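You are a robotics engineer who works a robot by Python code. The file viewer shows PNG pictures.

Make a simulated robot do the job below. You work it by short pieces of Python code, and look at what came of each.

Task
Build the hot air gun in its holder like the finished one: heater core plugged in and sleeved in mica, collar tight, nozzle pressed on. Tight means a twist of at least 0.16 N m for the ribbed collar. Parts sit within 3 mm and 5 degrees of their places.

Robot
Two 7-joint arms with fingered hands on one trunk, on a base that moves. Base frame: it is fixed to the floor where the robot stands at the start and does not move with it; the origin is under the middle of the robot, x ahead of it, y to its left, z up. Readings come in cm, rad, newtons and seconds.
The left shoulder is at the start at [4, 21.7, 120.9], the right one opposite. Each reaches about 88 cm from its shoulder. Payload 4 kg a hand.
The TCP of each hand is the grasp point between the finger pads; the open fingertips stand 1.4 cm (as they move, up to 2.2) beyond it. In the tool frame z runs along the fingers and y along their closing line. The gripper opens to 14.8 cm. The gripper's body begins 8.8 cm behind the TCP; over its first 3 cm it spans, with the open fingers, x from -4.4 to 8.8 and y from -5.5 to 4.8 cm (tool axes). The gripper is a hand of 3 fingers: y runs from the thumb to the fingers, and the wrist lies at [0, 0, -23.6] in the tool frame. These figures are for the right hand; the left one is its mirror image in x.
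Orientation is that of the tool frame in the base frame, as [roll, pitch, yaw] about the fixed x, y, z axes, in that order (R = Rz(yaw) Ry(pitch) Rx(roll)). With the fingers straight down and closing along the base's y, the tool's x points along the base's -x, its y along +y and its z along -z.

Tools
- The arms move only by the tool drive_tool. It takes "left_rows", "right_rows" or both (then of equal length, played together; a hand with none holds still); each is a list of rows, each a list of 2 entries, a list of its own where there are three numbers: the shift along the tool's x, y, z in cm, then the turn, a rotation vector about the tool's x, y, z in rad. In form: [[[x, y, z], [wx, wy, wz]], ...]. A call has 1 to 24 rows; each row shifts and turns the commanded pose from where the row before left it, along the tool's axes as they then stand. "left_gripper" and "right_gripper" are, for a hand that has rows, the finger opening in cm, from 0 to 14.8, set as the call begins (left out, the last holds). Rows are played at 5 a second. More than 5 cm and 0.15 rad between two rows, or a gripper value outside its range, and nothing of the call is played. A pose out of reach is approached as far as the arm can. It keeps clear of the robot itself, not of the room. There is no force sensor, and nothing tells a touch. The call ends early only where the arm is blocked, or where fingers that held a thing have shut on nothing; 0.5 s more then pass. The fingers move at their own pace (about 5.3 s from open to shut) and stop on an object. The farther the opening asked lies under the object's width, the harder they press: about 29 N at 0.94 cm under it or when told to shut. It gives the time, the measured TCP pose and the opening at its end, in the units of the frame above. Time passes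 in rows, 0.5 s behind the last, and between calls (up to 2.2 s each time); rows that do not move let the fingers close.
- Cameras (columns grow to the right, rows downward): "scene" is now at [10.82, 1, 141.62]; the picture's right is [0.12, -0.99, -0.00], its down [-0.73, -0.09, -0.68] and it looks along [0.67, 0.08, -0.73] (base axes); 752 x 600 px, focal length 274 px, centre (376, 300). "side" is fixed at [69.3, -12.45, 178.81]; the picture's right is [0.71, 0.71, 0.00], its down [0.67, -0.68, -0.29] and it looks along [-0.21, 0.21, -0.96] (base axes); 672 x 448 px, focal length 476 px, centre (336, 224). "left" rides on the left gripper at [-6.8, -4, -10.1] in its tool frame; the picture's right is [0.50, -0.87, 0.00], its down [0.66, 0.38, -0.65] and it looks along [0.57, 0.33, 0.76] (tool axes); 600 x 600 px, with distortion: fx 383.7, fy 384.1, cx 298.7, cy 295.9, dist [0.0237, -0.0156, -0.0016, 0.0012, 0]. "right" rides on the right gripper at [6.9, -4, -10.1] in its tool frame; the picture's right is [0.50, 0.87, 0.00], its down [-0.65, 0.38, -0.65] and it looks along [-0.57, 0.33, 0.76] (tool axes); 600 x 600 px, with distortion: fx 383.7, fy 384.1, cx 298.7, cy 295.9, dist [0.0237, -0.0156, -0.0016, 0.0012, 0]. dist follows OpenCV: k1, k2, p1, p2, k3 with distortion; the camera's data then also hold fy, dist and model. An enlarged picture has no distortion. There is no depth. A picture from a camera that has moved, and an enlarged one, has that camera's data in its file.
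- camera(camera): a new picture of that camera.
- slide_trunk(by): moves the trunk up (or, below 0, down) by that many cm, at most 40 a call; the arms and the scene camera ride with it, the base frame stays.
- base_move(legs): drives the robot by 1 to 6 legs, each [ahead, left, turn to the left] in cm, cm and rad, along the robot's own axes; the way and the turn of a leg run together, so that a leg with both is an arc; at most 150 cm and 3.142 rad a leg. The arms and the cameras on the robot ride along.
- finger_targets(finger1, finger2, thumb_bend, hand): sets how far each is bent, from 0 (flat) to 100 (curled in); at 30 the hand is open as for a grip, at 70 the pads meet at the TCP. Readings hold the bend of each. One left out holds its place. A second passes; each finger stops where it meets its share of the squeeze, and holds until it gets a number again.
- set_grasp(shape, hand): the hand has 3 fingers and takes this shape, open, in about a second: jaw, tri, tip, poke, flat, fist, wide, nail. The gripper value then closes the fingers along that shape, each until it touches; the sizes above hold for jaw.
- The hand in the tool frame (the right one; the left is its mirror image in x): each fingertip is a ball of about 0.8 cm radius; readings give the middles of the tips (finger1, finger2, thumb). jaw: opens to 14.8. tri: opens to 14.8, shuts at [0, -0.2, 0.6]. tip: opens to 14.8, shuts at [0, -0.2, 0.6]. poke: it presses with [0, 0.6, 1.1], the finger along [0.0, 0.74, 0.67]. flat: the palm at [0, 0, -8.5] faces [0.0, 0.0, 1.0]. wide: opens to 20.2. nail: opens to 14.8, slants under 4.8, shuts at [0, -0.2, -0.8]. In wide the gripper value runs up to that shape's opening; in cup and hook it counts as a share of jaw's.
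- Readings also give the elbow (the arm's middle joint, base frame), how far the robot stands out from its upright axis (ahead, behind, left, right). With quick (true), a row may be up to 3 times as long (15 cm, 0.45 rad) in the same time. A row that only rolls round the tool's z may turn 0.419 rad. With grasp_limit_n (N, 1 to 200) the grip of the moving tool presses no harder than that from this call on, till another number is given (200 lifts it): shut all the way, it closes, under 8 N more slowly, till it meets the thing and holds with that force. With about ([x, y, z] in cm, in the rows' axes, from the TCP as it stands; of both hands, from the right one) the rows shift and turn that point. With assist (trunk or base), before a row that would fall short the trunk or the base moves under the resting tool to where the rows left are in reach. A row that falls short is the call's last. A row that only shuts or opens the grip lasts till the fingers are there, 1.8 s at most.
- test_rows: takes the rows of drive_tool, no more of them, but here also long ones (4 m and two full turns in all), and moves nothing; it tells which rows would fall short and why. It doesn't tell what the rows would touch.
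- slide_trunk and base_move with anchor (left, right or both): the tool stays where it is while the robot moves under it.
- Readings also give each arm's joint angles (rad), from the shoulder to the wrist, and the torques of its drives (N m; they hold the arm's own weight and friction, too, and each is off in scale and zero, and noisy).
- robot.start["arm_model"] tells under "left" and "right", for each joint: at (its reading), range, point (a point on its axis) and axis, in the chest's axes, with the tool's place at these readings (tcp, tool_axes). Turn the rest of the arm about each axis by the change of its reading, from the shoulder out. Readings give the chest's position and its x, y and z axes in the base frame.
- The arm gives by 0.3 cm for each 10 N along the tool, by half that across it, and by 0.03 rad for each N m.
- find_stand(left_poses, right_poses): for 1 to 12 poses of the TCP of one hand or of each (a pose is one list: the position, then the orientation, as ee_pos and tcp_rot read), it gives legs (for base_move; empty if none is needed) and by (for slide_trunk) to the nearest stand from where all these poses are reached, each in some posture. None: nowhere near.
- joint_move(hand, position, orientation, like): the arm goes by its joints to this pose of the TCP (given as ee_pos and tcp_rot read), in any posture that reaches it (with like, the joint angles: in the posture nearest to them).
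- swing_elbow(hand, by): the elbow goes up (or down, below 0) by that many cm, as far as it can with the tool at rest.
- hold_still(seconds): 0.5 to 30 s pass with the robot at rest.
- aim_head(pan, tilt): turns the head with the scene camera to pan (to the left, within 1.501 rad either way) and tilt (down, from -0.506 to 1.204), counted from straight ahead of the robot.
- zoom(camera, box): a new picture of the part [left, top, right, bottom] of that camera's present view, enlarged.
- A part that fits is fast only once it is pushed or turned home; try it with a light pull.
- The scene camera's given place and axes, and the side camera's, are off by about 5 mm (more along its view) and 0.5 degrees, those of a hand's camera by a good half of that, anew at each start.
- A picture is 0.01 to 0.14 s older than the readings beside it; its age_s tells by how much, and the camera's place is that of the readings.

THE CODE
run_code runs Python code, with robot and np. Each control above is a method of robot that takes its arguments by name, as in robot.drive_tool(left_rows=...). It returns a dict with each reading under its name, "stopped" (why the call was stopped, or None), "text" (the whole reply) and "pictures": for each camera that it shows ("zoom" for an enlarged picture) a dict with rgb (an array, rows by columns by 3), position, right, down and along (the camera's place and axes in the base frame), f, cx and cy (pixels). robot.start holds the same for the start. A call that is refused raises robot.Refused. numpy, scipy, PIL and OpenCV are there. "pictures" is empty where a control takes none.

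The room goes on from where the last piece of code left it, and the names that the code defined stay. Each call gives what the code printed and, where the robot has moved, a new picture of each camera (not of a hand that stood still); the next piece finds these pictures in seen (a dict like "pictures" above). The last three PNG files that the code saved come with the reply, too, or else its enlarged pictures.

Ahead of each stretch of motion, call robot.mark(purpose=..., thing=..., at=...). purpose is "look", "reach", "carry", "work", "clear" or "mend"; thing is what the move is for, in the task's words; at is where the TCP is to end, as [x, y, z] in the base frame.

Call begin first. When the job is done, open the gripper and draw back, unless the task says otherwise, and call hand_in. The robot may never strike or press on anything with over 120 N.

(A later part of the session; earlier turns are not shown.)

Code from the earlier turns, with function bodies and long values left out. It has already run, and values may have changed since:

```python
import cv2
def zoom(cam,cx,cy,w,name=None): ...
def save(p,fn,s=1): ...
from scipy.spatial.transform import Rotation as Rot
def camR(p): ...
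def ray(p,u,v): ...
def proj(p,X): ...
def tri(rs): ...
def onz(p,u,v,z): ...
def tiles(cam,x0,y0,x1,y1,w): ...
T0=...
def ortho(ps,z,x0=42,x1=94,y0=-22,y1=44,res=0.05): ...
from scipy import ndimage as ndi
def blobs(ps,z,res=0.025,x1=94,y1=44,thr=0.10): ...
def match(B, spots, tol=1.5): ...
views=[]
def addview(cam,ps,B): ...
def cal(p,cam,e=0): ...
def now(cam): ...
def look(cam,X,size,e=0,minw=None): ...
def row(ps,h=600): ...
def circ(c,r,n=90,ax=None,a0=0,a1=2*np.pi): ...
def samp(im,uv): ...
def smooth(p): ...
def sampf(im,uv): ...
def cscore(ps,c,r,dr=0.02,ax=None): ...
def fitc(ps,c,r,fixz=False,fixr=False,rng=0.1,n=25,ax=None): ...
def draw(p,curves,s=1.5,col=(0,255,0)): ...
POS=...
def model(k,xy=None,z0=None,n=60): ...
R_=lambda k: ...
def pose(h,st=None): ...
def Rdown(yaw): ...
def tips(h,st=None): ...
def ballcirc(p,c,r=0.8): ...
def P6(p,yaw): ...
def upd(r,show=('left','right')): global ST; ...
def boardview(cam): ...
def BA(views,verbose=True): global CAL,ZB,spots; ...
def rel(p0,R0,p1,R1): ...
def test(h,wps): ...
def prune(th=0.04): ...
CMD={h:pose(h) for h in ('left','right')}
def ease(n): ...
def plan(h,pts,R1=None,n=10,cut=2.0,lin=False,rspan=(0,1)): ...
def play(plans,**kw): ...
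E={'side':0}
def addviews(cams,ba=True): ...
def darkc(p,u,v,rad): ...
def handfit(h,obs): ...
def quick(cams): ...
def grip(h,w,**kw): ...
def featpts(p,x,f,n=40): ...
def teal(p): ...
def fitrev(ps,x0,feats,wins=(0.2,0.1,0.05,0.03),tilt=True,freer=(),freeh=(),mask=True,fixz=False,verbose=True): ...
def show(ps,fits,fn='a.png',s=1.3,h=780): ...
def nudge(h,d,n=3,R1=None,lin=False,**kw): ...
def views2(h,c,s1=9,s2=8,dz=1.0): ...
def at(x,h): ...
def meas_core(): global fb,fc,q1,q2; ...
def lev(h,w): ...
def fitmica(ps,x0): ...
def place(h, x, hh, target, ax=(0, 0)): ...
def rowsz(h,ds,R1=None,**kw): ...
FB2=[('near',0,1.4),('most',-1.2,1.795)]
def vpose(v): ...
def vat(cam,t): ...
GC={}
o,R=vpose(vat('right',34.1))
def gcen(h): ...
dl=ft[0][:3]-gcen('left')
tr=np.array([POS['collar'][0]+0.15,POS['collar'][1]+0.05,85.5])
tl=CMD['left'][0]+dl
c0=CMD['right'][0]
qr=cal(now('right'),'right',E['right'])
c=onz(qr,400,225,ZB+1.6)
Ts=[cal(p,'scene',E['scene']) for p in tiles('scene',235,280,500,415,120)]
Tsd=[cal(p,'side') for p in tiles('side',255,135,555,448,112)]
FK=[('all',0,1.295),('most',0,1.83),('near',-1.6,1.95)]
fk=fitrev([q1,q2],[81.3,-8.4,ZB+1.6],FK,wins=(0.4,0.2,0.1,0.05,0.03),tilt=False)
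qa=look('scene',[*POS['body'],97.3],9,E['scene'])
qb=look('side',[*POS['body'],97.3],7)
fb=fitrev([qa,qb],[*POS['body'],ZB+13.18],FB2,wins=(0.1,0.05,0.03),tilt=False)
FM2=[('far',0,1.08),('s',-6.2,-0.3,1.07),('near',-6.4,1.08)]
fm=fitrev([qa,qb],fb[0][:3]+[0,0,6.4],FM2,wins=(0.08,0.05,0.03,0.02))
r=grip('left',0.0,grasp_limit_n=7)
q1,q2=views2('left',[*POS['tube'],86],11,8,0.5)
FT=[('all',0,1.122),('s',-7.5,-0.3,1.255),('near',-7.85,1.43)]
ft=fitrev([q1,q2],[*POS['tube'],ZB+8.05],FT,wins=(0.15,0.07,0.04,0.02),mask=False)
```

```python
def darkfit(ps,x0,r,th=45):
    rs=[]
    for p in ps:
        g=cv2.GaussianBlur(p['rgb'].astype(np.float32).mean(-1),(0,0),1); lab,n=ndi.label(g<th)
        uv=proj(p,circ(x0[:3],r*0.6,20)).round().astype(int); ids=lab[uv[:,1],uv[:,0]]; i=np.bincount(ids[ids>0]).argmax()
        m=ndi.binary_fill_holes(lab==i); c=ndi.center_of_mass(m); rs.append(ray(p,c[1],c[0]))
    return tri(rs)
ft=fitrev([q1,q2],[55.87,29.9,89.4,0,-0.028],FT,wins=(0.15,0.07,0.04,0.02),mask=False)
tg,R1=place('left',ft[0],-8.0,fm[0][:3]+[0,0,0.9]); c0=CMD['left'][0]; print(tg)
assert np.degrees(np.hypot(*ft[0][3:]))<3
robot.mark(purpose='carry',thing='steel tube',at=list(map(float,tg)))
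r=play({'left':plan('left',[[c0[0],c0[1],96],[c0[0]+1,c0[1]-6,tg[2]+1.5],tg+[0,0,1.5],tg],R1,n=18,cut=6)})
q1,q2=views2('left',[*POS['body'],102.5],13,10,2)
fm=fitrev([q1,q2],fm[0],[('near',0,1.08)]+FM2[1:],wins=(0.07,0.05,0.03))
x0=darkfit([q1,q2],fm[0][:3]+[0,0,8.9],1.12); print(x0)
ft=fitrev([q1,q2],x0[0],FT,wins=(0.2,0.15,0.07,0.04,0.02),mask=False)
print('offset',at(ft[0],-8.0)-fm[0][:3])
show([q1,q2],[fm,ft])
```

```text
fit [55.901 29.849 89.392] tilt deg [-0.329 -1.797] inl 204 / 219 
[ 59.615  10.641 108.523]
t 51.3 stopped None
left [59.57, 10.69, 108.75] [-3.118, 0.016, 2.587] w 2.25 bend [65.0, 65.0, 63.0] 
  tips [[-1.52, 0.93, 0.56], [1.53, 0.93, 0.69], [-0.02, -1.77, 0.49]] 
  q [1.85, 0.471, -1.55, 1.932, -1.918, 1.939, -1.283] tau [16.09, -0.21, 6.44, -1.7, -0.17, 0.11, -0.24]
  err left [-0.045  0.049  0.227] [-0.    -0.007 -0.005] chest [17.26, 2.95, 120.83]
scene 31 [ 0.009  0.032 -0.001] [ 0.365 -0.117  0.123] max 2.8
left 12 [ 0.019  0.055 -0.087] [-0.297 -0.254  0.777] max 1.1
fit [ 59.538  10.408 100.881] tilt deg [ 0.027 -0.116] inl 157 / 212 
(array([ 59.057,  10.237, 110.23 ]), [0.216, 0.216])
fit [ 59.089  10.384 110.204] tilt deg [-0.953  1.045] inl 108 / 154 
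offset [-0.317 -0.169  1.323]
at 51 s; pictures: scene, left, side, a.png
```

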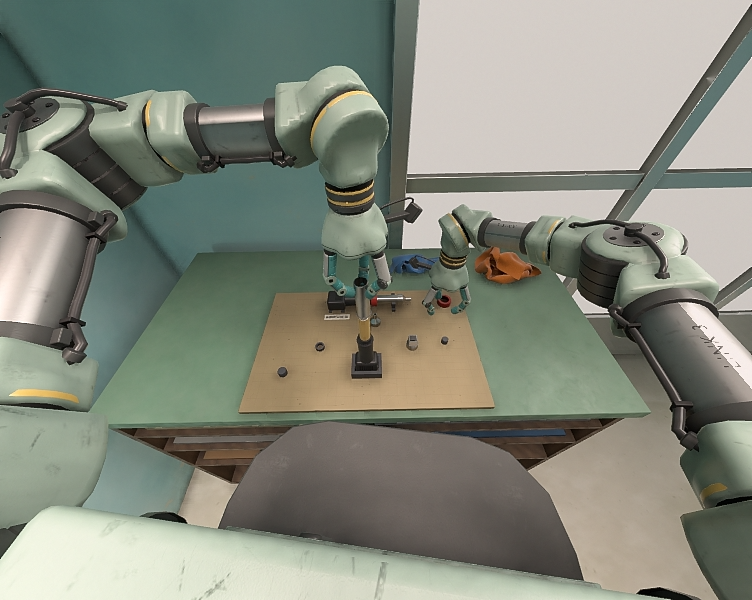

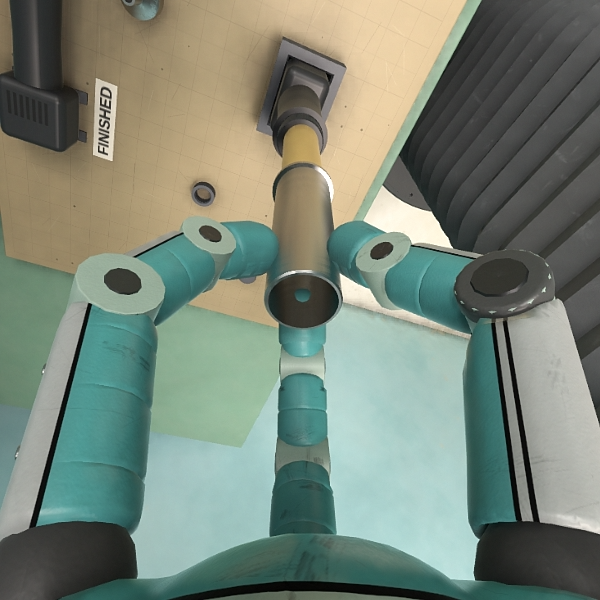

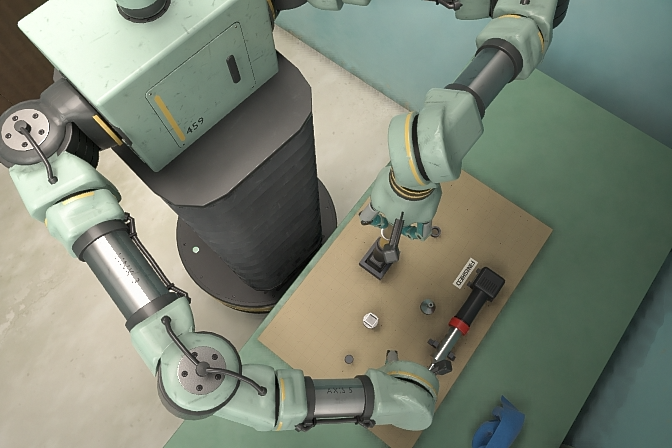

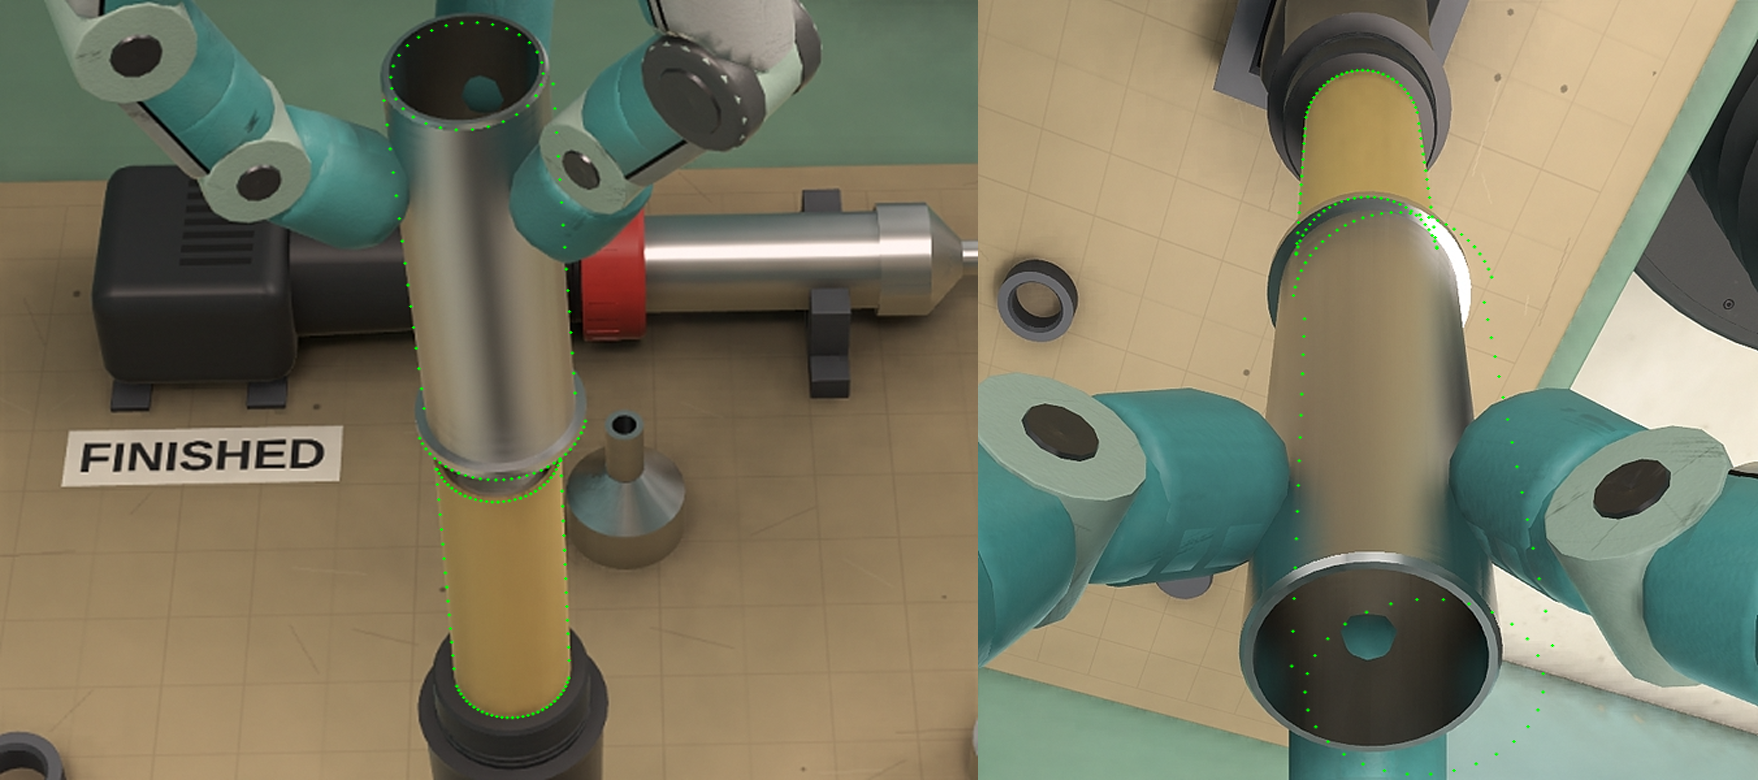

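```python
def pick(uv1,uv2): return tri([ray(q1,uv1[0]/1.3,uv1[1]/1.3),ray(q2,(uv2[0]-978)/1.3,uv2[1]/1.3)])
x0=pick((465,69),(1370,655)); print(x0)
ft=fitrev([q1,q2],x0[0],FT[:1],wins=(0.1,0.05,0.03),mask=False,tilt=False)
ft=fitrev([q1,q2],ft[0],[FT[0],('s',-7.5,-4,1.255)],wins=(0.15,0.1,0.05,0.03),mask=False)
FT2=[FT[0],('s',-7.5,-3.5,1.255),('near',-7.85,1.43),('near',-8.0,1.43)]
ft=fitrev([q1,q2],ft[0],FT2,wins=(0.03,0.02),mask=False)
print('offset',at(ft[0],-8.0)-fm[0][:3])
show([q1,q2],[fm,ft])
q3=look('side',fm[0][:3],6); save(draw(q3,[featpts(q3,x,f,30)[0] for x,fs in (fm,ft) for f in fs]),'b.png')
```

```text
(array([ 59.594,  10.502, 109.829]), [0.001, 0.001])
fit [ 59.577  10.522 109.893] tilt deg [-0.  0.] inl 73 / 84 
fit [ 59.577  10.523 109.897] tilt deg [-0.04   1.513] inl 153 / 161 
fit [ 59.577  10.523 109.898] tilt deg [-0.044  1.516] inl 256 / 305 
offset [ 0.045 -0.097  1.017]
at 51 s; pictures: a.png, b.png
```

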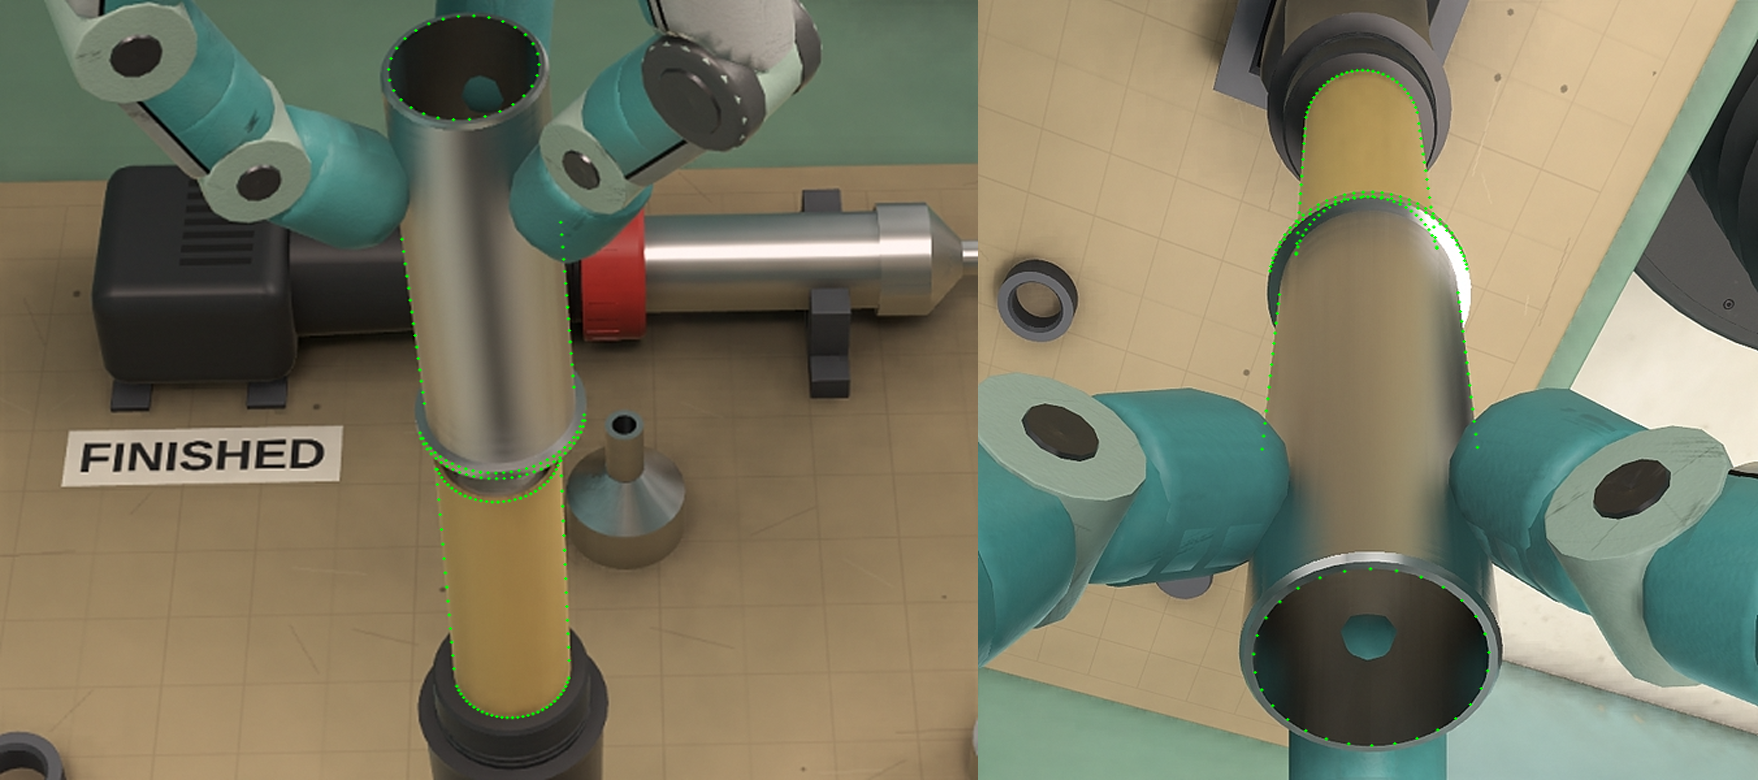

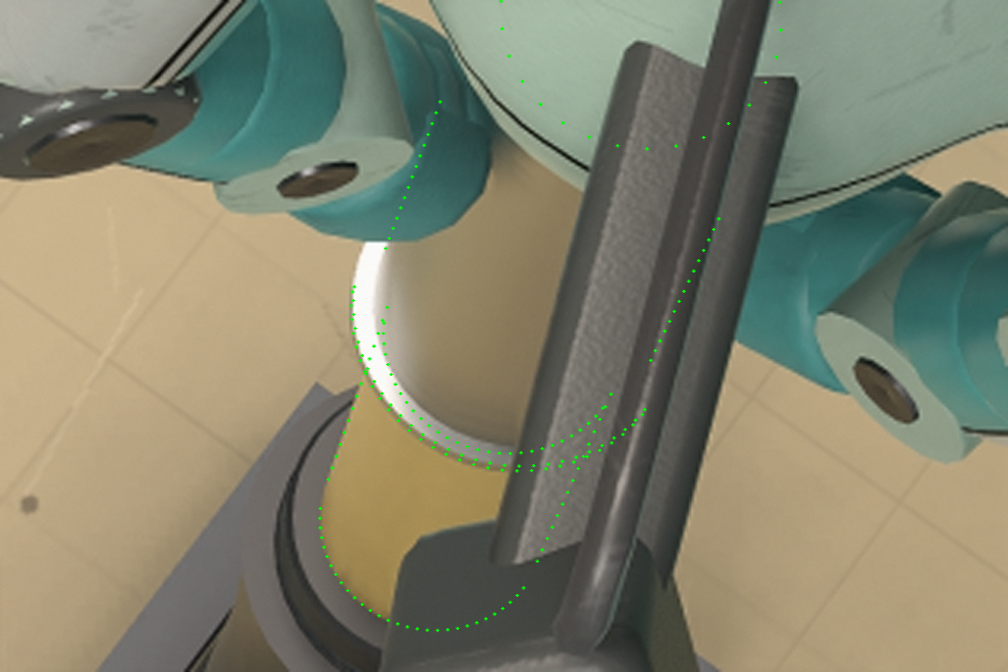

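```python
tg,R1=place('left',ft[0],-8.0,[59.54,10.42,100.9+0.2])
r=play({'left':plan('left',[tg],R1,n=4)})
def fittube(ps,x0):
    f=fitrev(ps,x0[:3],FT[:1],wins=(0.2,0.1,0.05,0.03),mask=False,tilt=False,verbose=False)
    f=fitrev(ps,f[0],[FT[0],('s',-7.5,-4,1.255)],wins=(0.15,0.1,0.05,0.03),mask=False,verbose=False)
    return fitrev(ps,f[0],FT2,wins=(0.03,0.02),mask=False)
def incam(q,X): return camR(q).T@(X-q['position'])
def fromcam(q,c): return q['position']+camR(q)@c
tc=incam(q2,ft[0][:3])
q1,q2=views2('left',[*POS['body'],102.3],13,10,2)
fm=fitrev([q1,q2],fm[0],[('s',-6.2,-1.5,1.07),FM2[2]],wins=(0.05,0.03),tilt=False)
ft=fittube([q1,q2],fromcam(q2,tc))
print('offset',at(ft[0],-8.0)-fm[0][:3])
show([q1,q2],[fm,ft])
```

```text
t 52.5 stopped None
left [59.55, 10.33, 107.91] [-3.134, -0.001, 2.587] w 2.25 bend [65.0, 65.0, 63.0] 
  tips [[-1.52, 0.93, 0.56], [1.53, 0.93, 0.69], [-0.02, -1.77, 0.49]] 
  q [1.847, 0.454, -1.569, 1.929, -1.929, 1.943, -1.278] tau [16.78, -0.86, 6.32, -1.82, -0.2, 0.11, -0.19]
  err left [-0.028 -0.239  0.178] [-0.004 -0.002 -0.005] chest [17.26, 2.94, 120.83]
scene 31 [0.001 0.024 0.005] [ 0.256 -0.064  0.134] max 2.8
left 12 [-0.044 -0.045 -0.091] [1.343 0.951 0.366] max 1.1
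fit [ 59.536  10.403 100.917] tilt deg [ 0.027 -0.116] inl 130 / 162 
fit [ 59.49   10.4   109.142] tilt deg [0.313 0.184] inl 254 / 302 
offset [-0.09  -0.028  0.226]
at 53 s; pictures: scene, left, side, a.png
```

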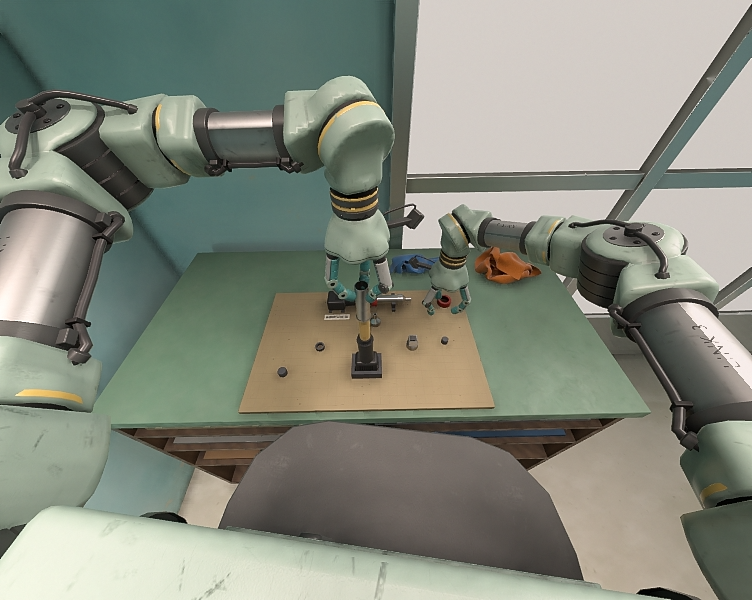

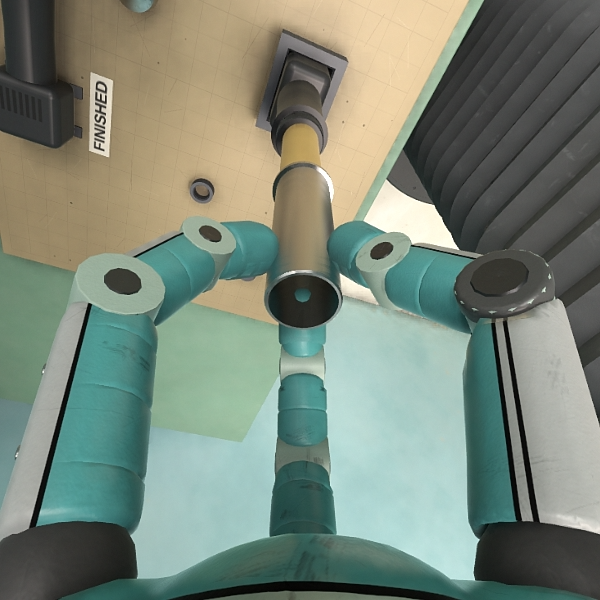

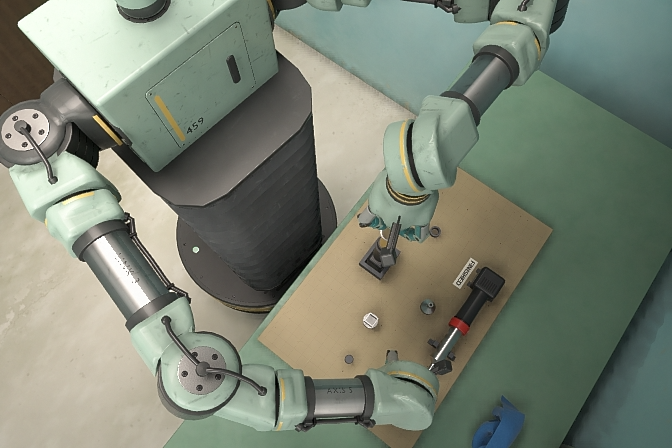

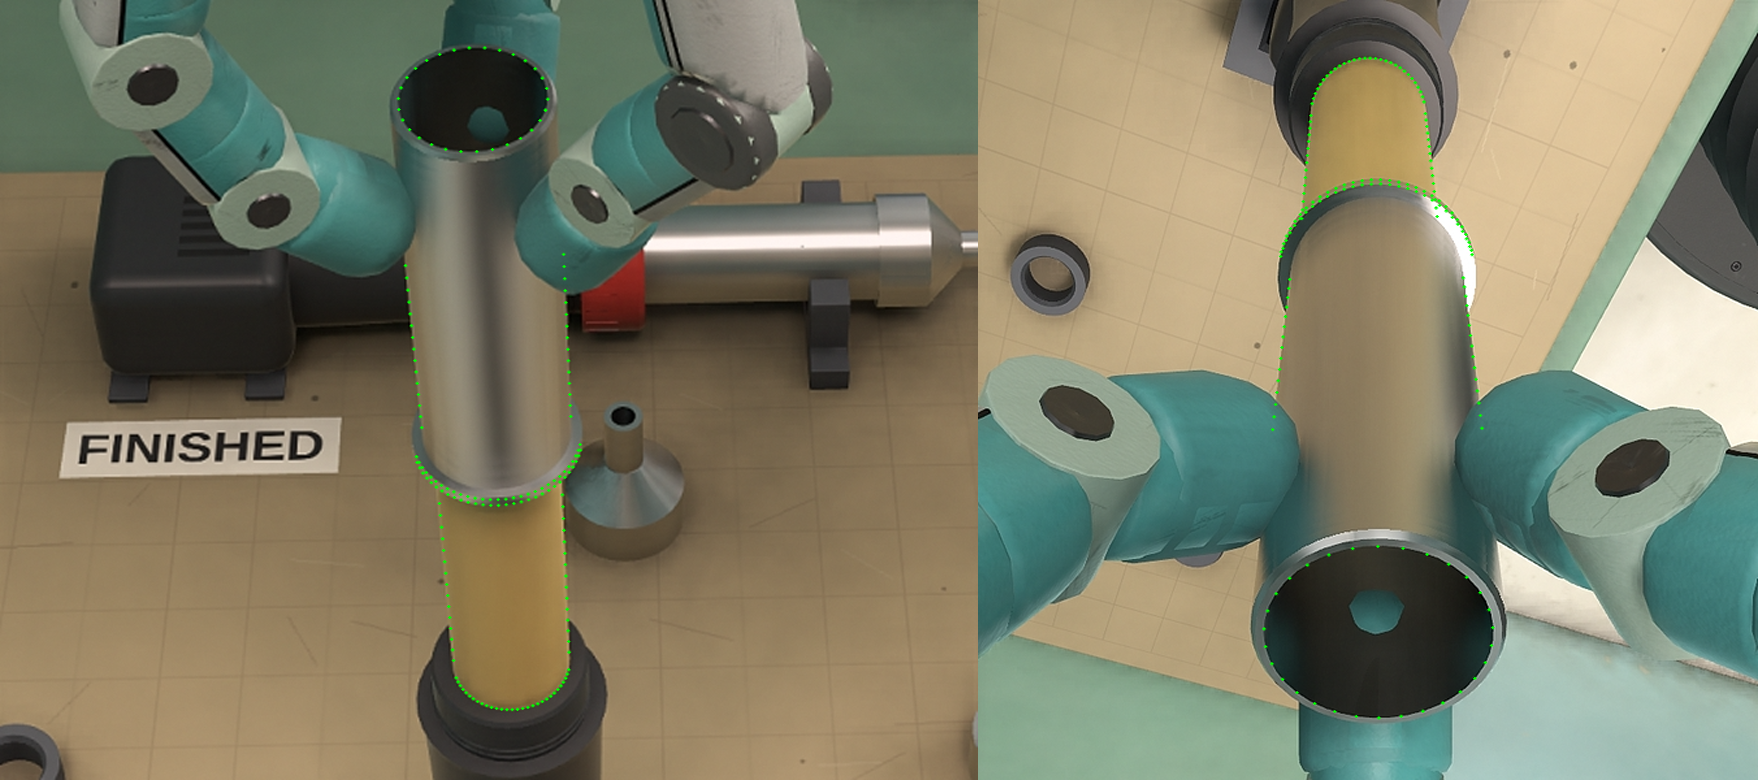

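```python
robot.mark(purpose='carry',thing='steel tube',at=list(map(float,CMD['left'][0]+[0.1,0.04,-6.65])))
tc=incam(q2,ft[0][:3])
r=rowsz('left',[[0.095,0.035,-0.03],[0.095,0.035,-0.15],[0.095,0.035,-0.33],[0.095,0.035,-0.55],[0.095,0.035,-0.8]])
q1,q2=views2('left',[*POS['body'],102],13,10,2)
fm=fitrev([q1,q2],fm[0],[('s',-6.2,-2.2,1.07),FM2[2]],wins=(0.05,0.03),tilt=False)
ft=fittube([q1,q2],fromcam(q2,tc))
print('offset',at(ft[0],-8.0)-fm[0][:3])
show([q1,q2],[fm,ft])
```

```text
t 54.3 stopped None
left [59.63, 10.52, 107.09] [-3.134, -0.001, 2.587] w 2.25 bend [65.0, 65.0, 63.0] 
  tips [[-1.52, 0.93, 0.56], [1.53, 0.93, 0.69], [-0.02, -1.77, 0.49]] 
  q [1.833, 0.456, -1.576, 1.934, -1.939, 1.93, -1.271] tau [16.31, 0.37, 6.93, -1.3, -0.13, 0.1, -0.14]
  err left [-0.043 -0.084  0.158] [-0.004 -0.002 -0.005] chest [17.26, 2.95, 120.83]
scene 31 [ 0.006  0.029 -0.001] [ 0.322 -0.047  0.145] max 2.8
left 12 [-0.031  0.051  0.026] [-0.544 -0.033  0.926] max 0.7
fit [ 59.54   10.396 100.914] tilt deg [ 0.027 -0.116] inl 123 / 160 
fit [ 59.645  10.449 108.338] tilt deg [0.332 0.17 ] inl 256 / 301 
offset [ 0.059  0.028 -0.577]
at 54 s; pictures: scene, left, side, a.png
```

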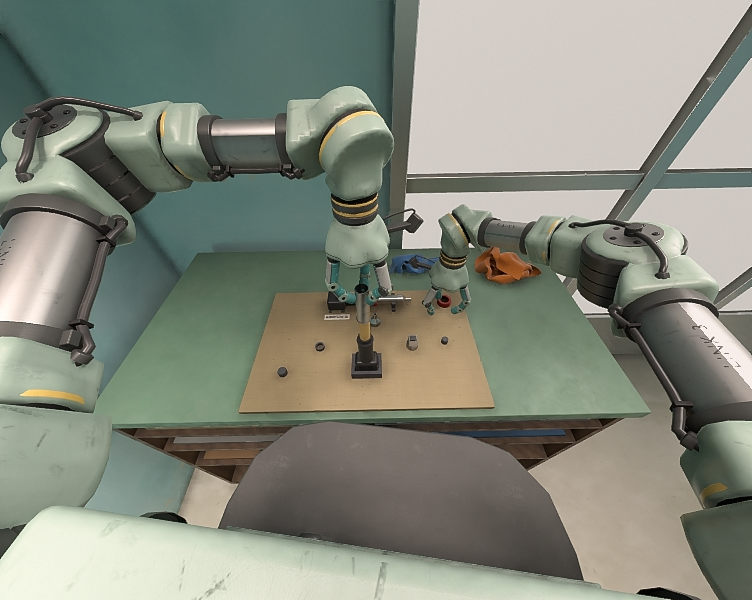

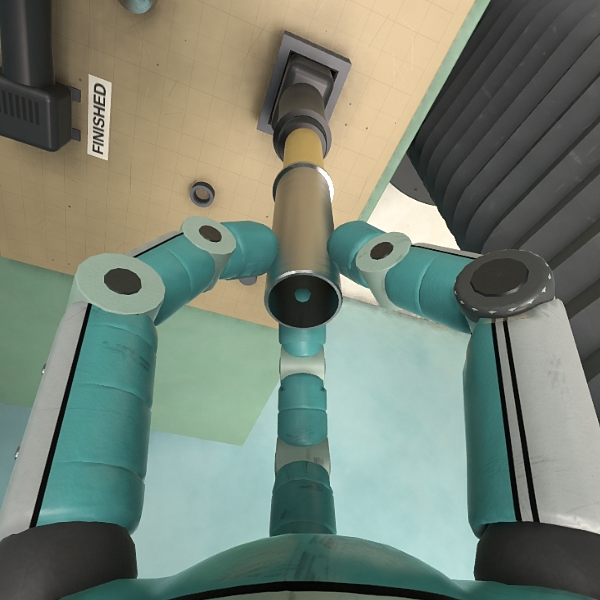

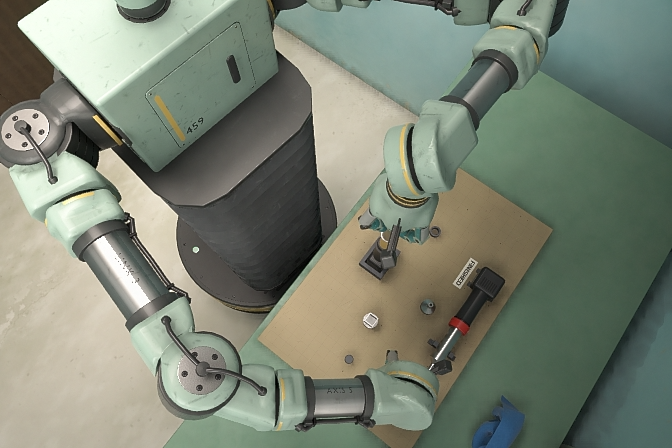

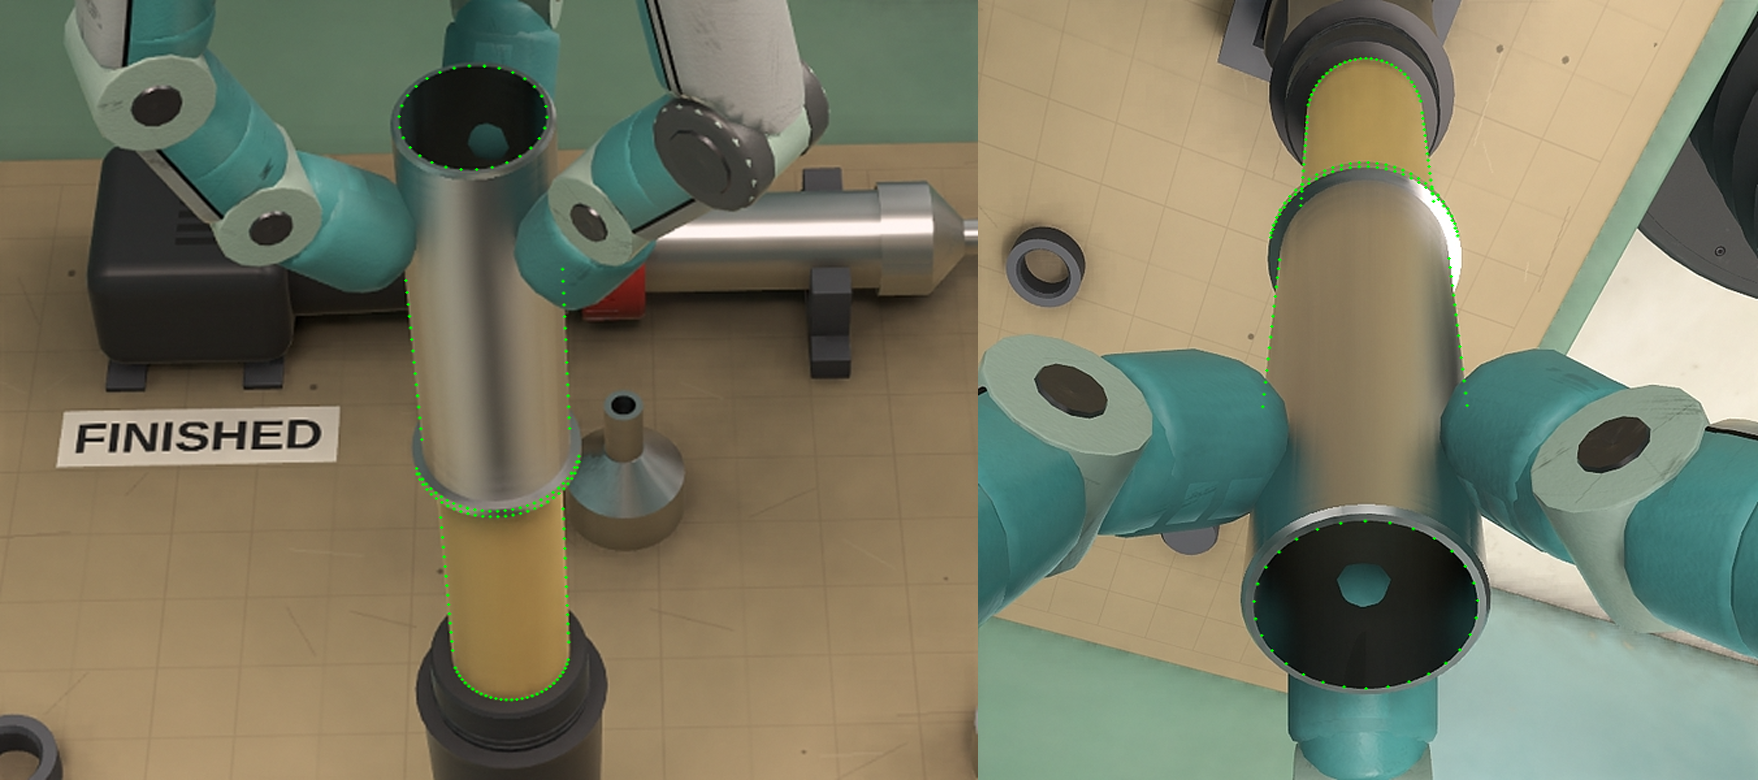

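```python
tc=incam(q2,ft[0][:3])
tg,R1=place('left',ft[0],-8.0,[59.565,10.445,94.49],ax=ft[0][3:]*0.3)
r=play({'left':plan('left',[tg],R1,n=9)})
q1,q2=views2('left',[*POS['body'],98],10,9,1.5)
fb=fitrev([q1,q2],fb[0],FB2[1:],wins=(0.1,0.05,0.03),tilt=False)
ft=fittube([q1,q2],fromcam(q2,tc))
print('offset',at(ft[0],-8.0)-fb[0][:3])
show([q1,q2],[fb,ft])
```

```text
t 56.4 stopped None
left [59.5, 10.49, 101.26] [-3.134, -0.001, 2.587] w 2.25 bend [65.0, 65.0, 63.0] 
  tips [[-1.51, 0.85, 0.49], [1.54, 0.91, 0.57], [-0.02, -1.77, 0.49]] 
  q [1.724, 0.459, -1.627, 1.974, -2.023, 1.845, -1.201] tau [16.4, 0.45, 6.12, -0.76, -0.22, 0.0, -0.02]
  err left [-0.112 -0.12   0.175] [-0.006  0.002 -0.005] chest [17.27, 2.95, 120.83]
scene 29 [ 0.022 -0.052 -0.001] [-0.772 -0.228  0.053] max 2.0
left 14 [ 0.033 -0.002 -0.053] [0.774 1.425 0.875] max 1.0
fit [59.569 10.453 94.509] tilt deg [0. 0.] inl 80 / 84 
fit [ 59.623  10.438 102.592] tilt deg [0.362 0.118] inl 250 / 306 
offset [ 0.004 -0.031  0.083]
at 56 s; pictures: scene, left, side, a.png
```

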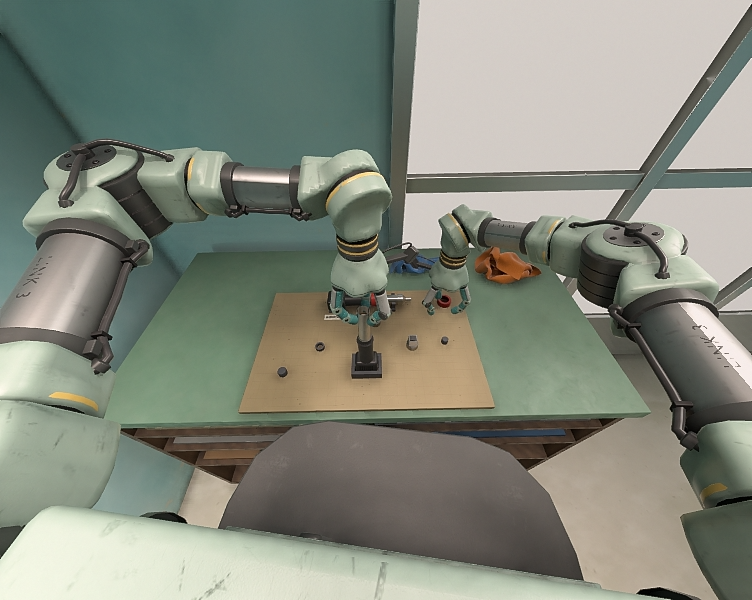

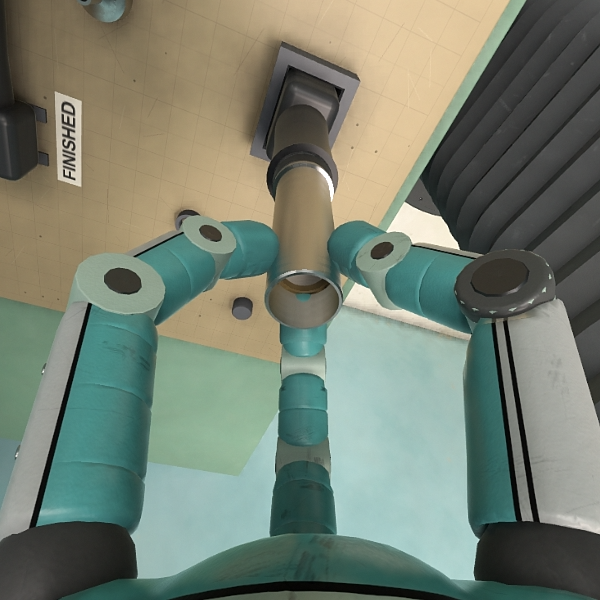

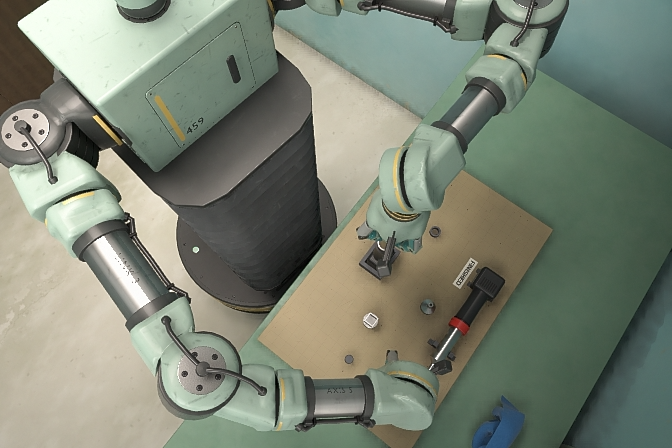

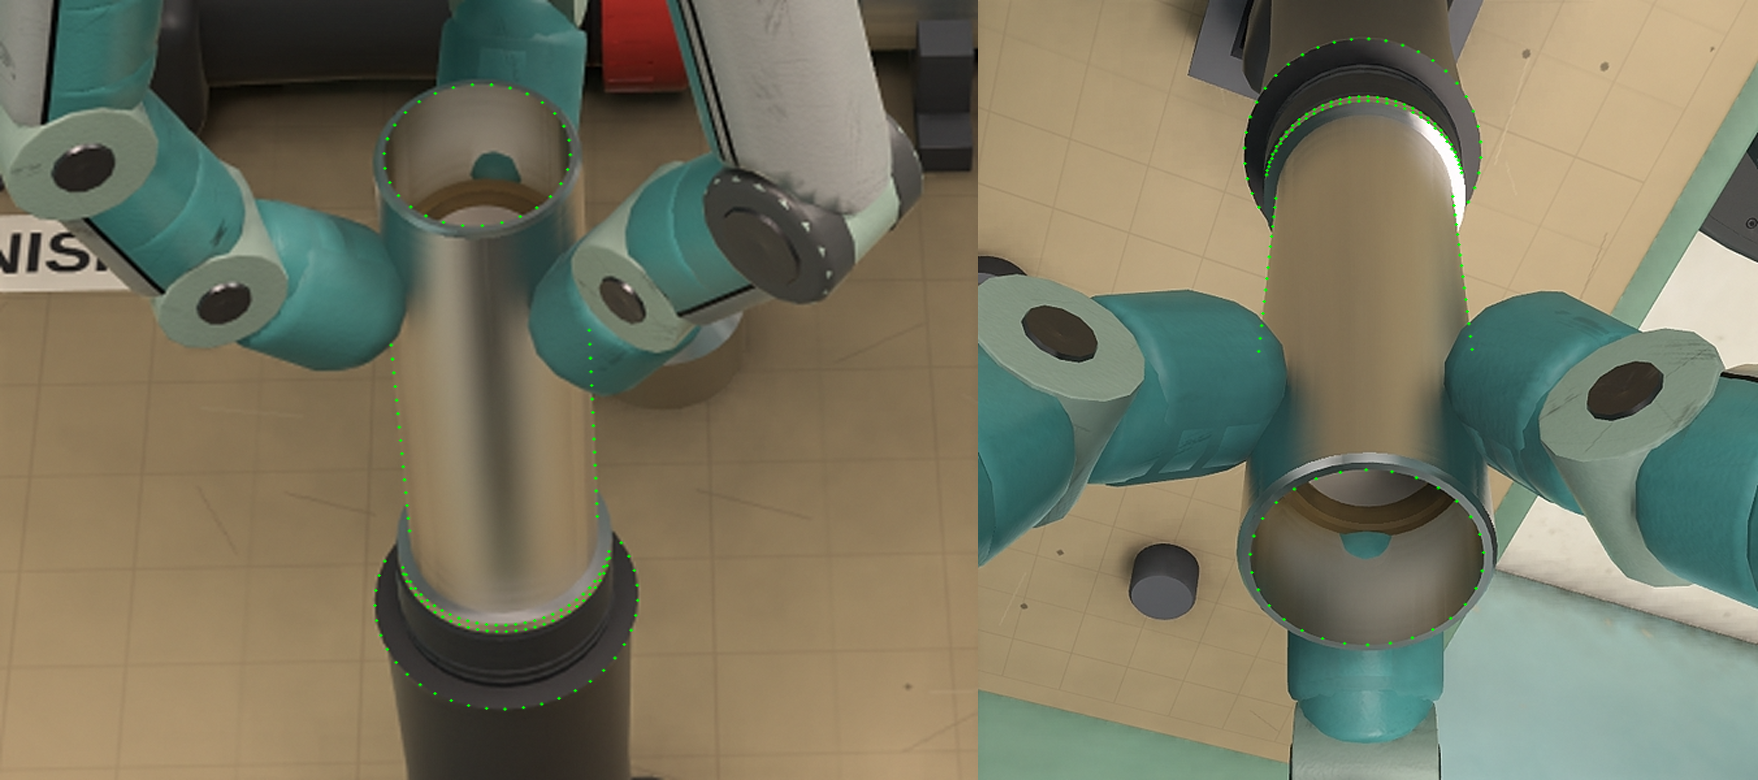

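```python
robot.mark(purpose='clear',thing='steel tube',at=list(map(float,CMD['left'][0])))
r=rowsz('left',[[-0.02,0.01,-0.1]]*4,left_gripper=3.6,grasp_limit_n=15)
q1,q2=views2('right',[81.2,-8.4,ZB+1],10,9,0)
fk=fitrev([q1,q2],[81.2,-8.41,ZB+1.6],FK,wins=(0.15,0.1,0.05,0.03),tilt=False,fixz=True)
POS['collar']=fk[0][:2].copy(); show([q1,q2],[fk],'b.png')
g=gcen('right'); print('gcen',g)
c1=CMD['right'][0]; tr=np.r_[c1[:2]+POS['collar']-g[:2],83.25]; print(tr)
robot.mark(purpose='reach',thing='ribbed collar',at=list(map(float,tr)))
c0=CMD['left'][0]
r=play({'left':plan('left',[[c0[0],c0[1],106.5],[62,36,106.5]],Rdown(-0.3),n=14,cut=2.5),
        'right':plan('right',[[tr[0],tr[1],85.5],tr],lev('right',[0.005,-0.002,0]),n=14,cut=1.0)},left_gripper=5.0,right_gripper=5.3)
q1,q2=views2('right',[*POS['collar'],ZB+1],9,9,0)
fk=fitrev([q1,q2],[*POS['collar'],ZB+1.6],FK,wins=(0.15,0.1,0.05,0.03),tilt=False)
print('gcen',gcen('right'))
save(row([draw(q,[ballcirc(q,t) for t in tips('right')]+[featpts(q,fk[0],f,30)[0] for f in FK],1.3) for q in (q1,q2)],780),'a.png')
```

```text
t 57.4 stopped None
left [59.71, 10.55, 101.25] [-3.134, -0.001, 2.587] w 3.62 bend [61.0, 60.0, 60.0] 
  tips [[-2.22, 1.24, 0.6], [2.13, 1.25, 0.61], [0.0, -2.49, 0.47]] 
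  q [1.723, 0.459, -1.628, 1.974, -2.025, 1.843, -1.199] tau [17.01, -0.16, 6.54, -0.62, -0.12, 0.12, -0.14]
  err left [ 0.118 -0.07   0.265] [-0.006  0.002 -0.005] chest [17.26, 2.95, 120.83]
scene 30 [0.008 0.022 0.01 ] [ 0.265 -0.064  0.151] max 2.5
right 4 [ 0.019  0.054 -0.012] [-0.823 -0.148  0.684] max 0.7
fit [81.212 -8.466 82.924] tilt deg [ 0. -0.] inl 46 / 73 
gcen [77.946 -7.346 85.23 ]
[81.192 -8.285 83.25 ]
t 61.5 stopped None
left [61.95, 36.04, 106.71] [-3.141, 0.0, 2.841] w 4.99 bend [57.0, 56.0, 56.0] 
  tips [[-2.82, 1.66, 0.6], [2.78, 1.58, 0.61], [0.01, -3.35, 0.58]] 
  q [1.941, 1.031, -1.759, 1.883, -2.019, 2.002, -1.695] tau [13.21, -4.62, 6.21, -1.82, -0.08, 0.14, -0.08]
right [81.51, -8.38, 83.63] [3.141, -0.009, 0.706] w 5.3 bend [55.0, 55.0, 56.0] 
  tips [[3.0, 1.75, 0.66], [-3.01, 1.75, 0.58], [0.06, -3.53, 0.57]] 
  q [1.456, 0.129, -1.918, 0.719, -1.791, 1.463, -2.121] tau [19.4, -0.42, 1.9, -3.75, 0.01, 0.36, -0.08]
  err left [-0.05  0.04  0.21] [-0.001  0.    -0.001] chest [17.29, 3.06, 120.86]
  err right [ 0.318 -0.095  0.38 ] [ 0.    -0.005 -0.002] chest [17.29, 3.06, 120.86]
scene 30 [-0.006  0.031 -0.004] [0.417 0.034 0.136] max 1.9
right 2 [ 0.015 -0.002 -0.093] [ 0.008 -0.358  0.604] max 1.2
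fit [81.231 -8.512 82.938] tilt deg [ 0. -0.] inl 56 / 85 
gcen [81.41  -8.284 83.111]
at 62 s; pictures: scene, right, left, side, b.png, a.png
```

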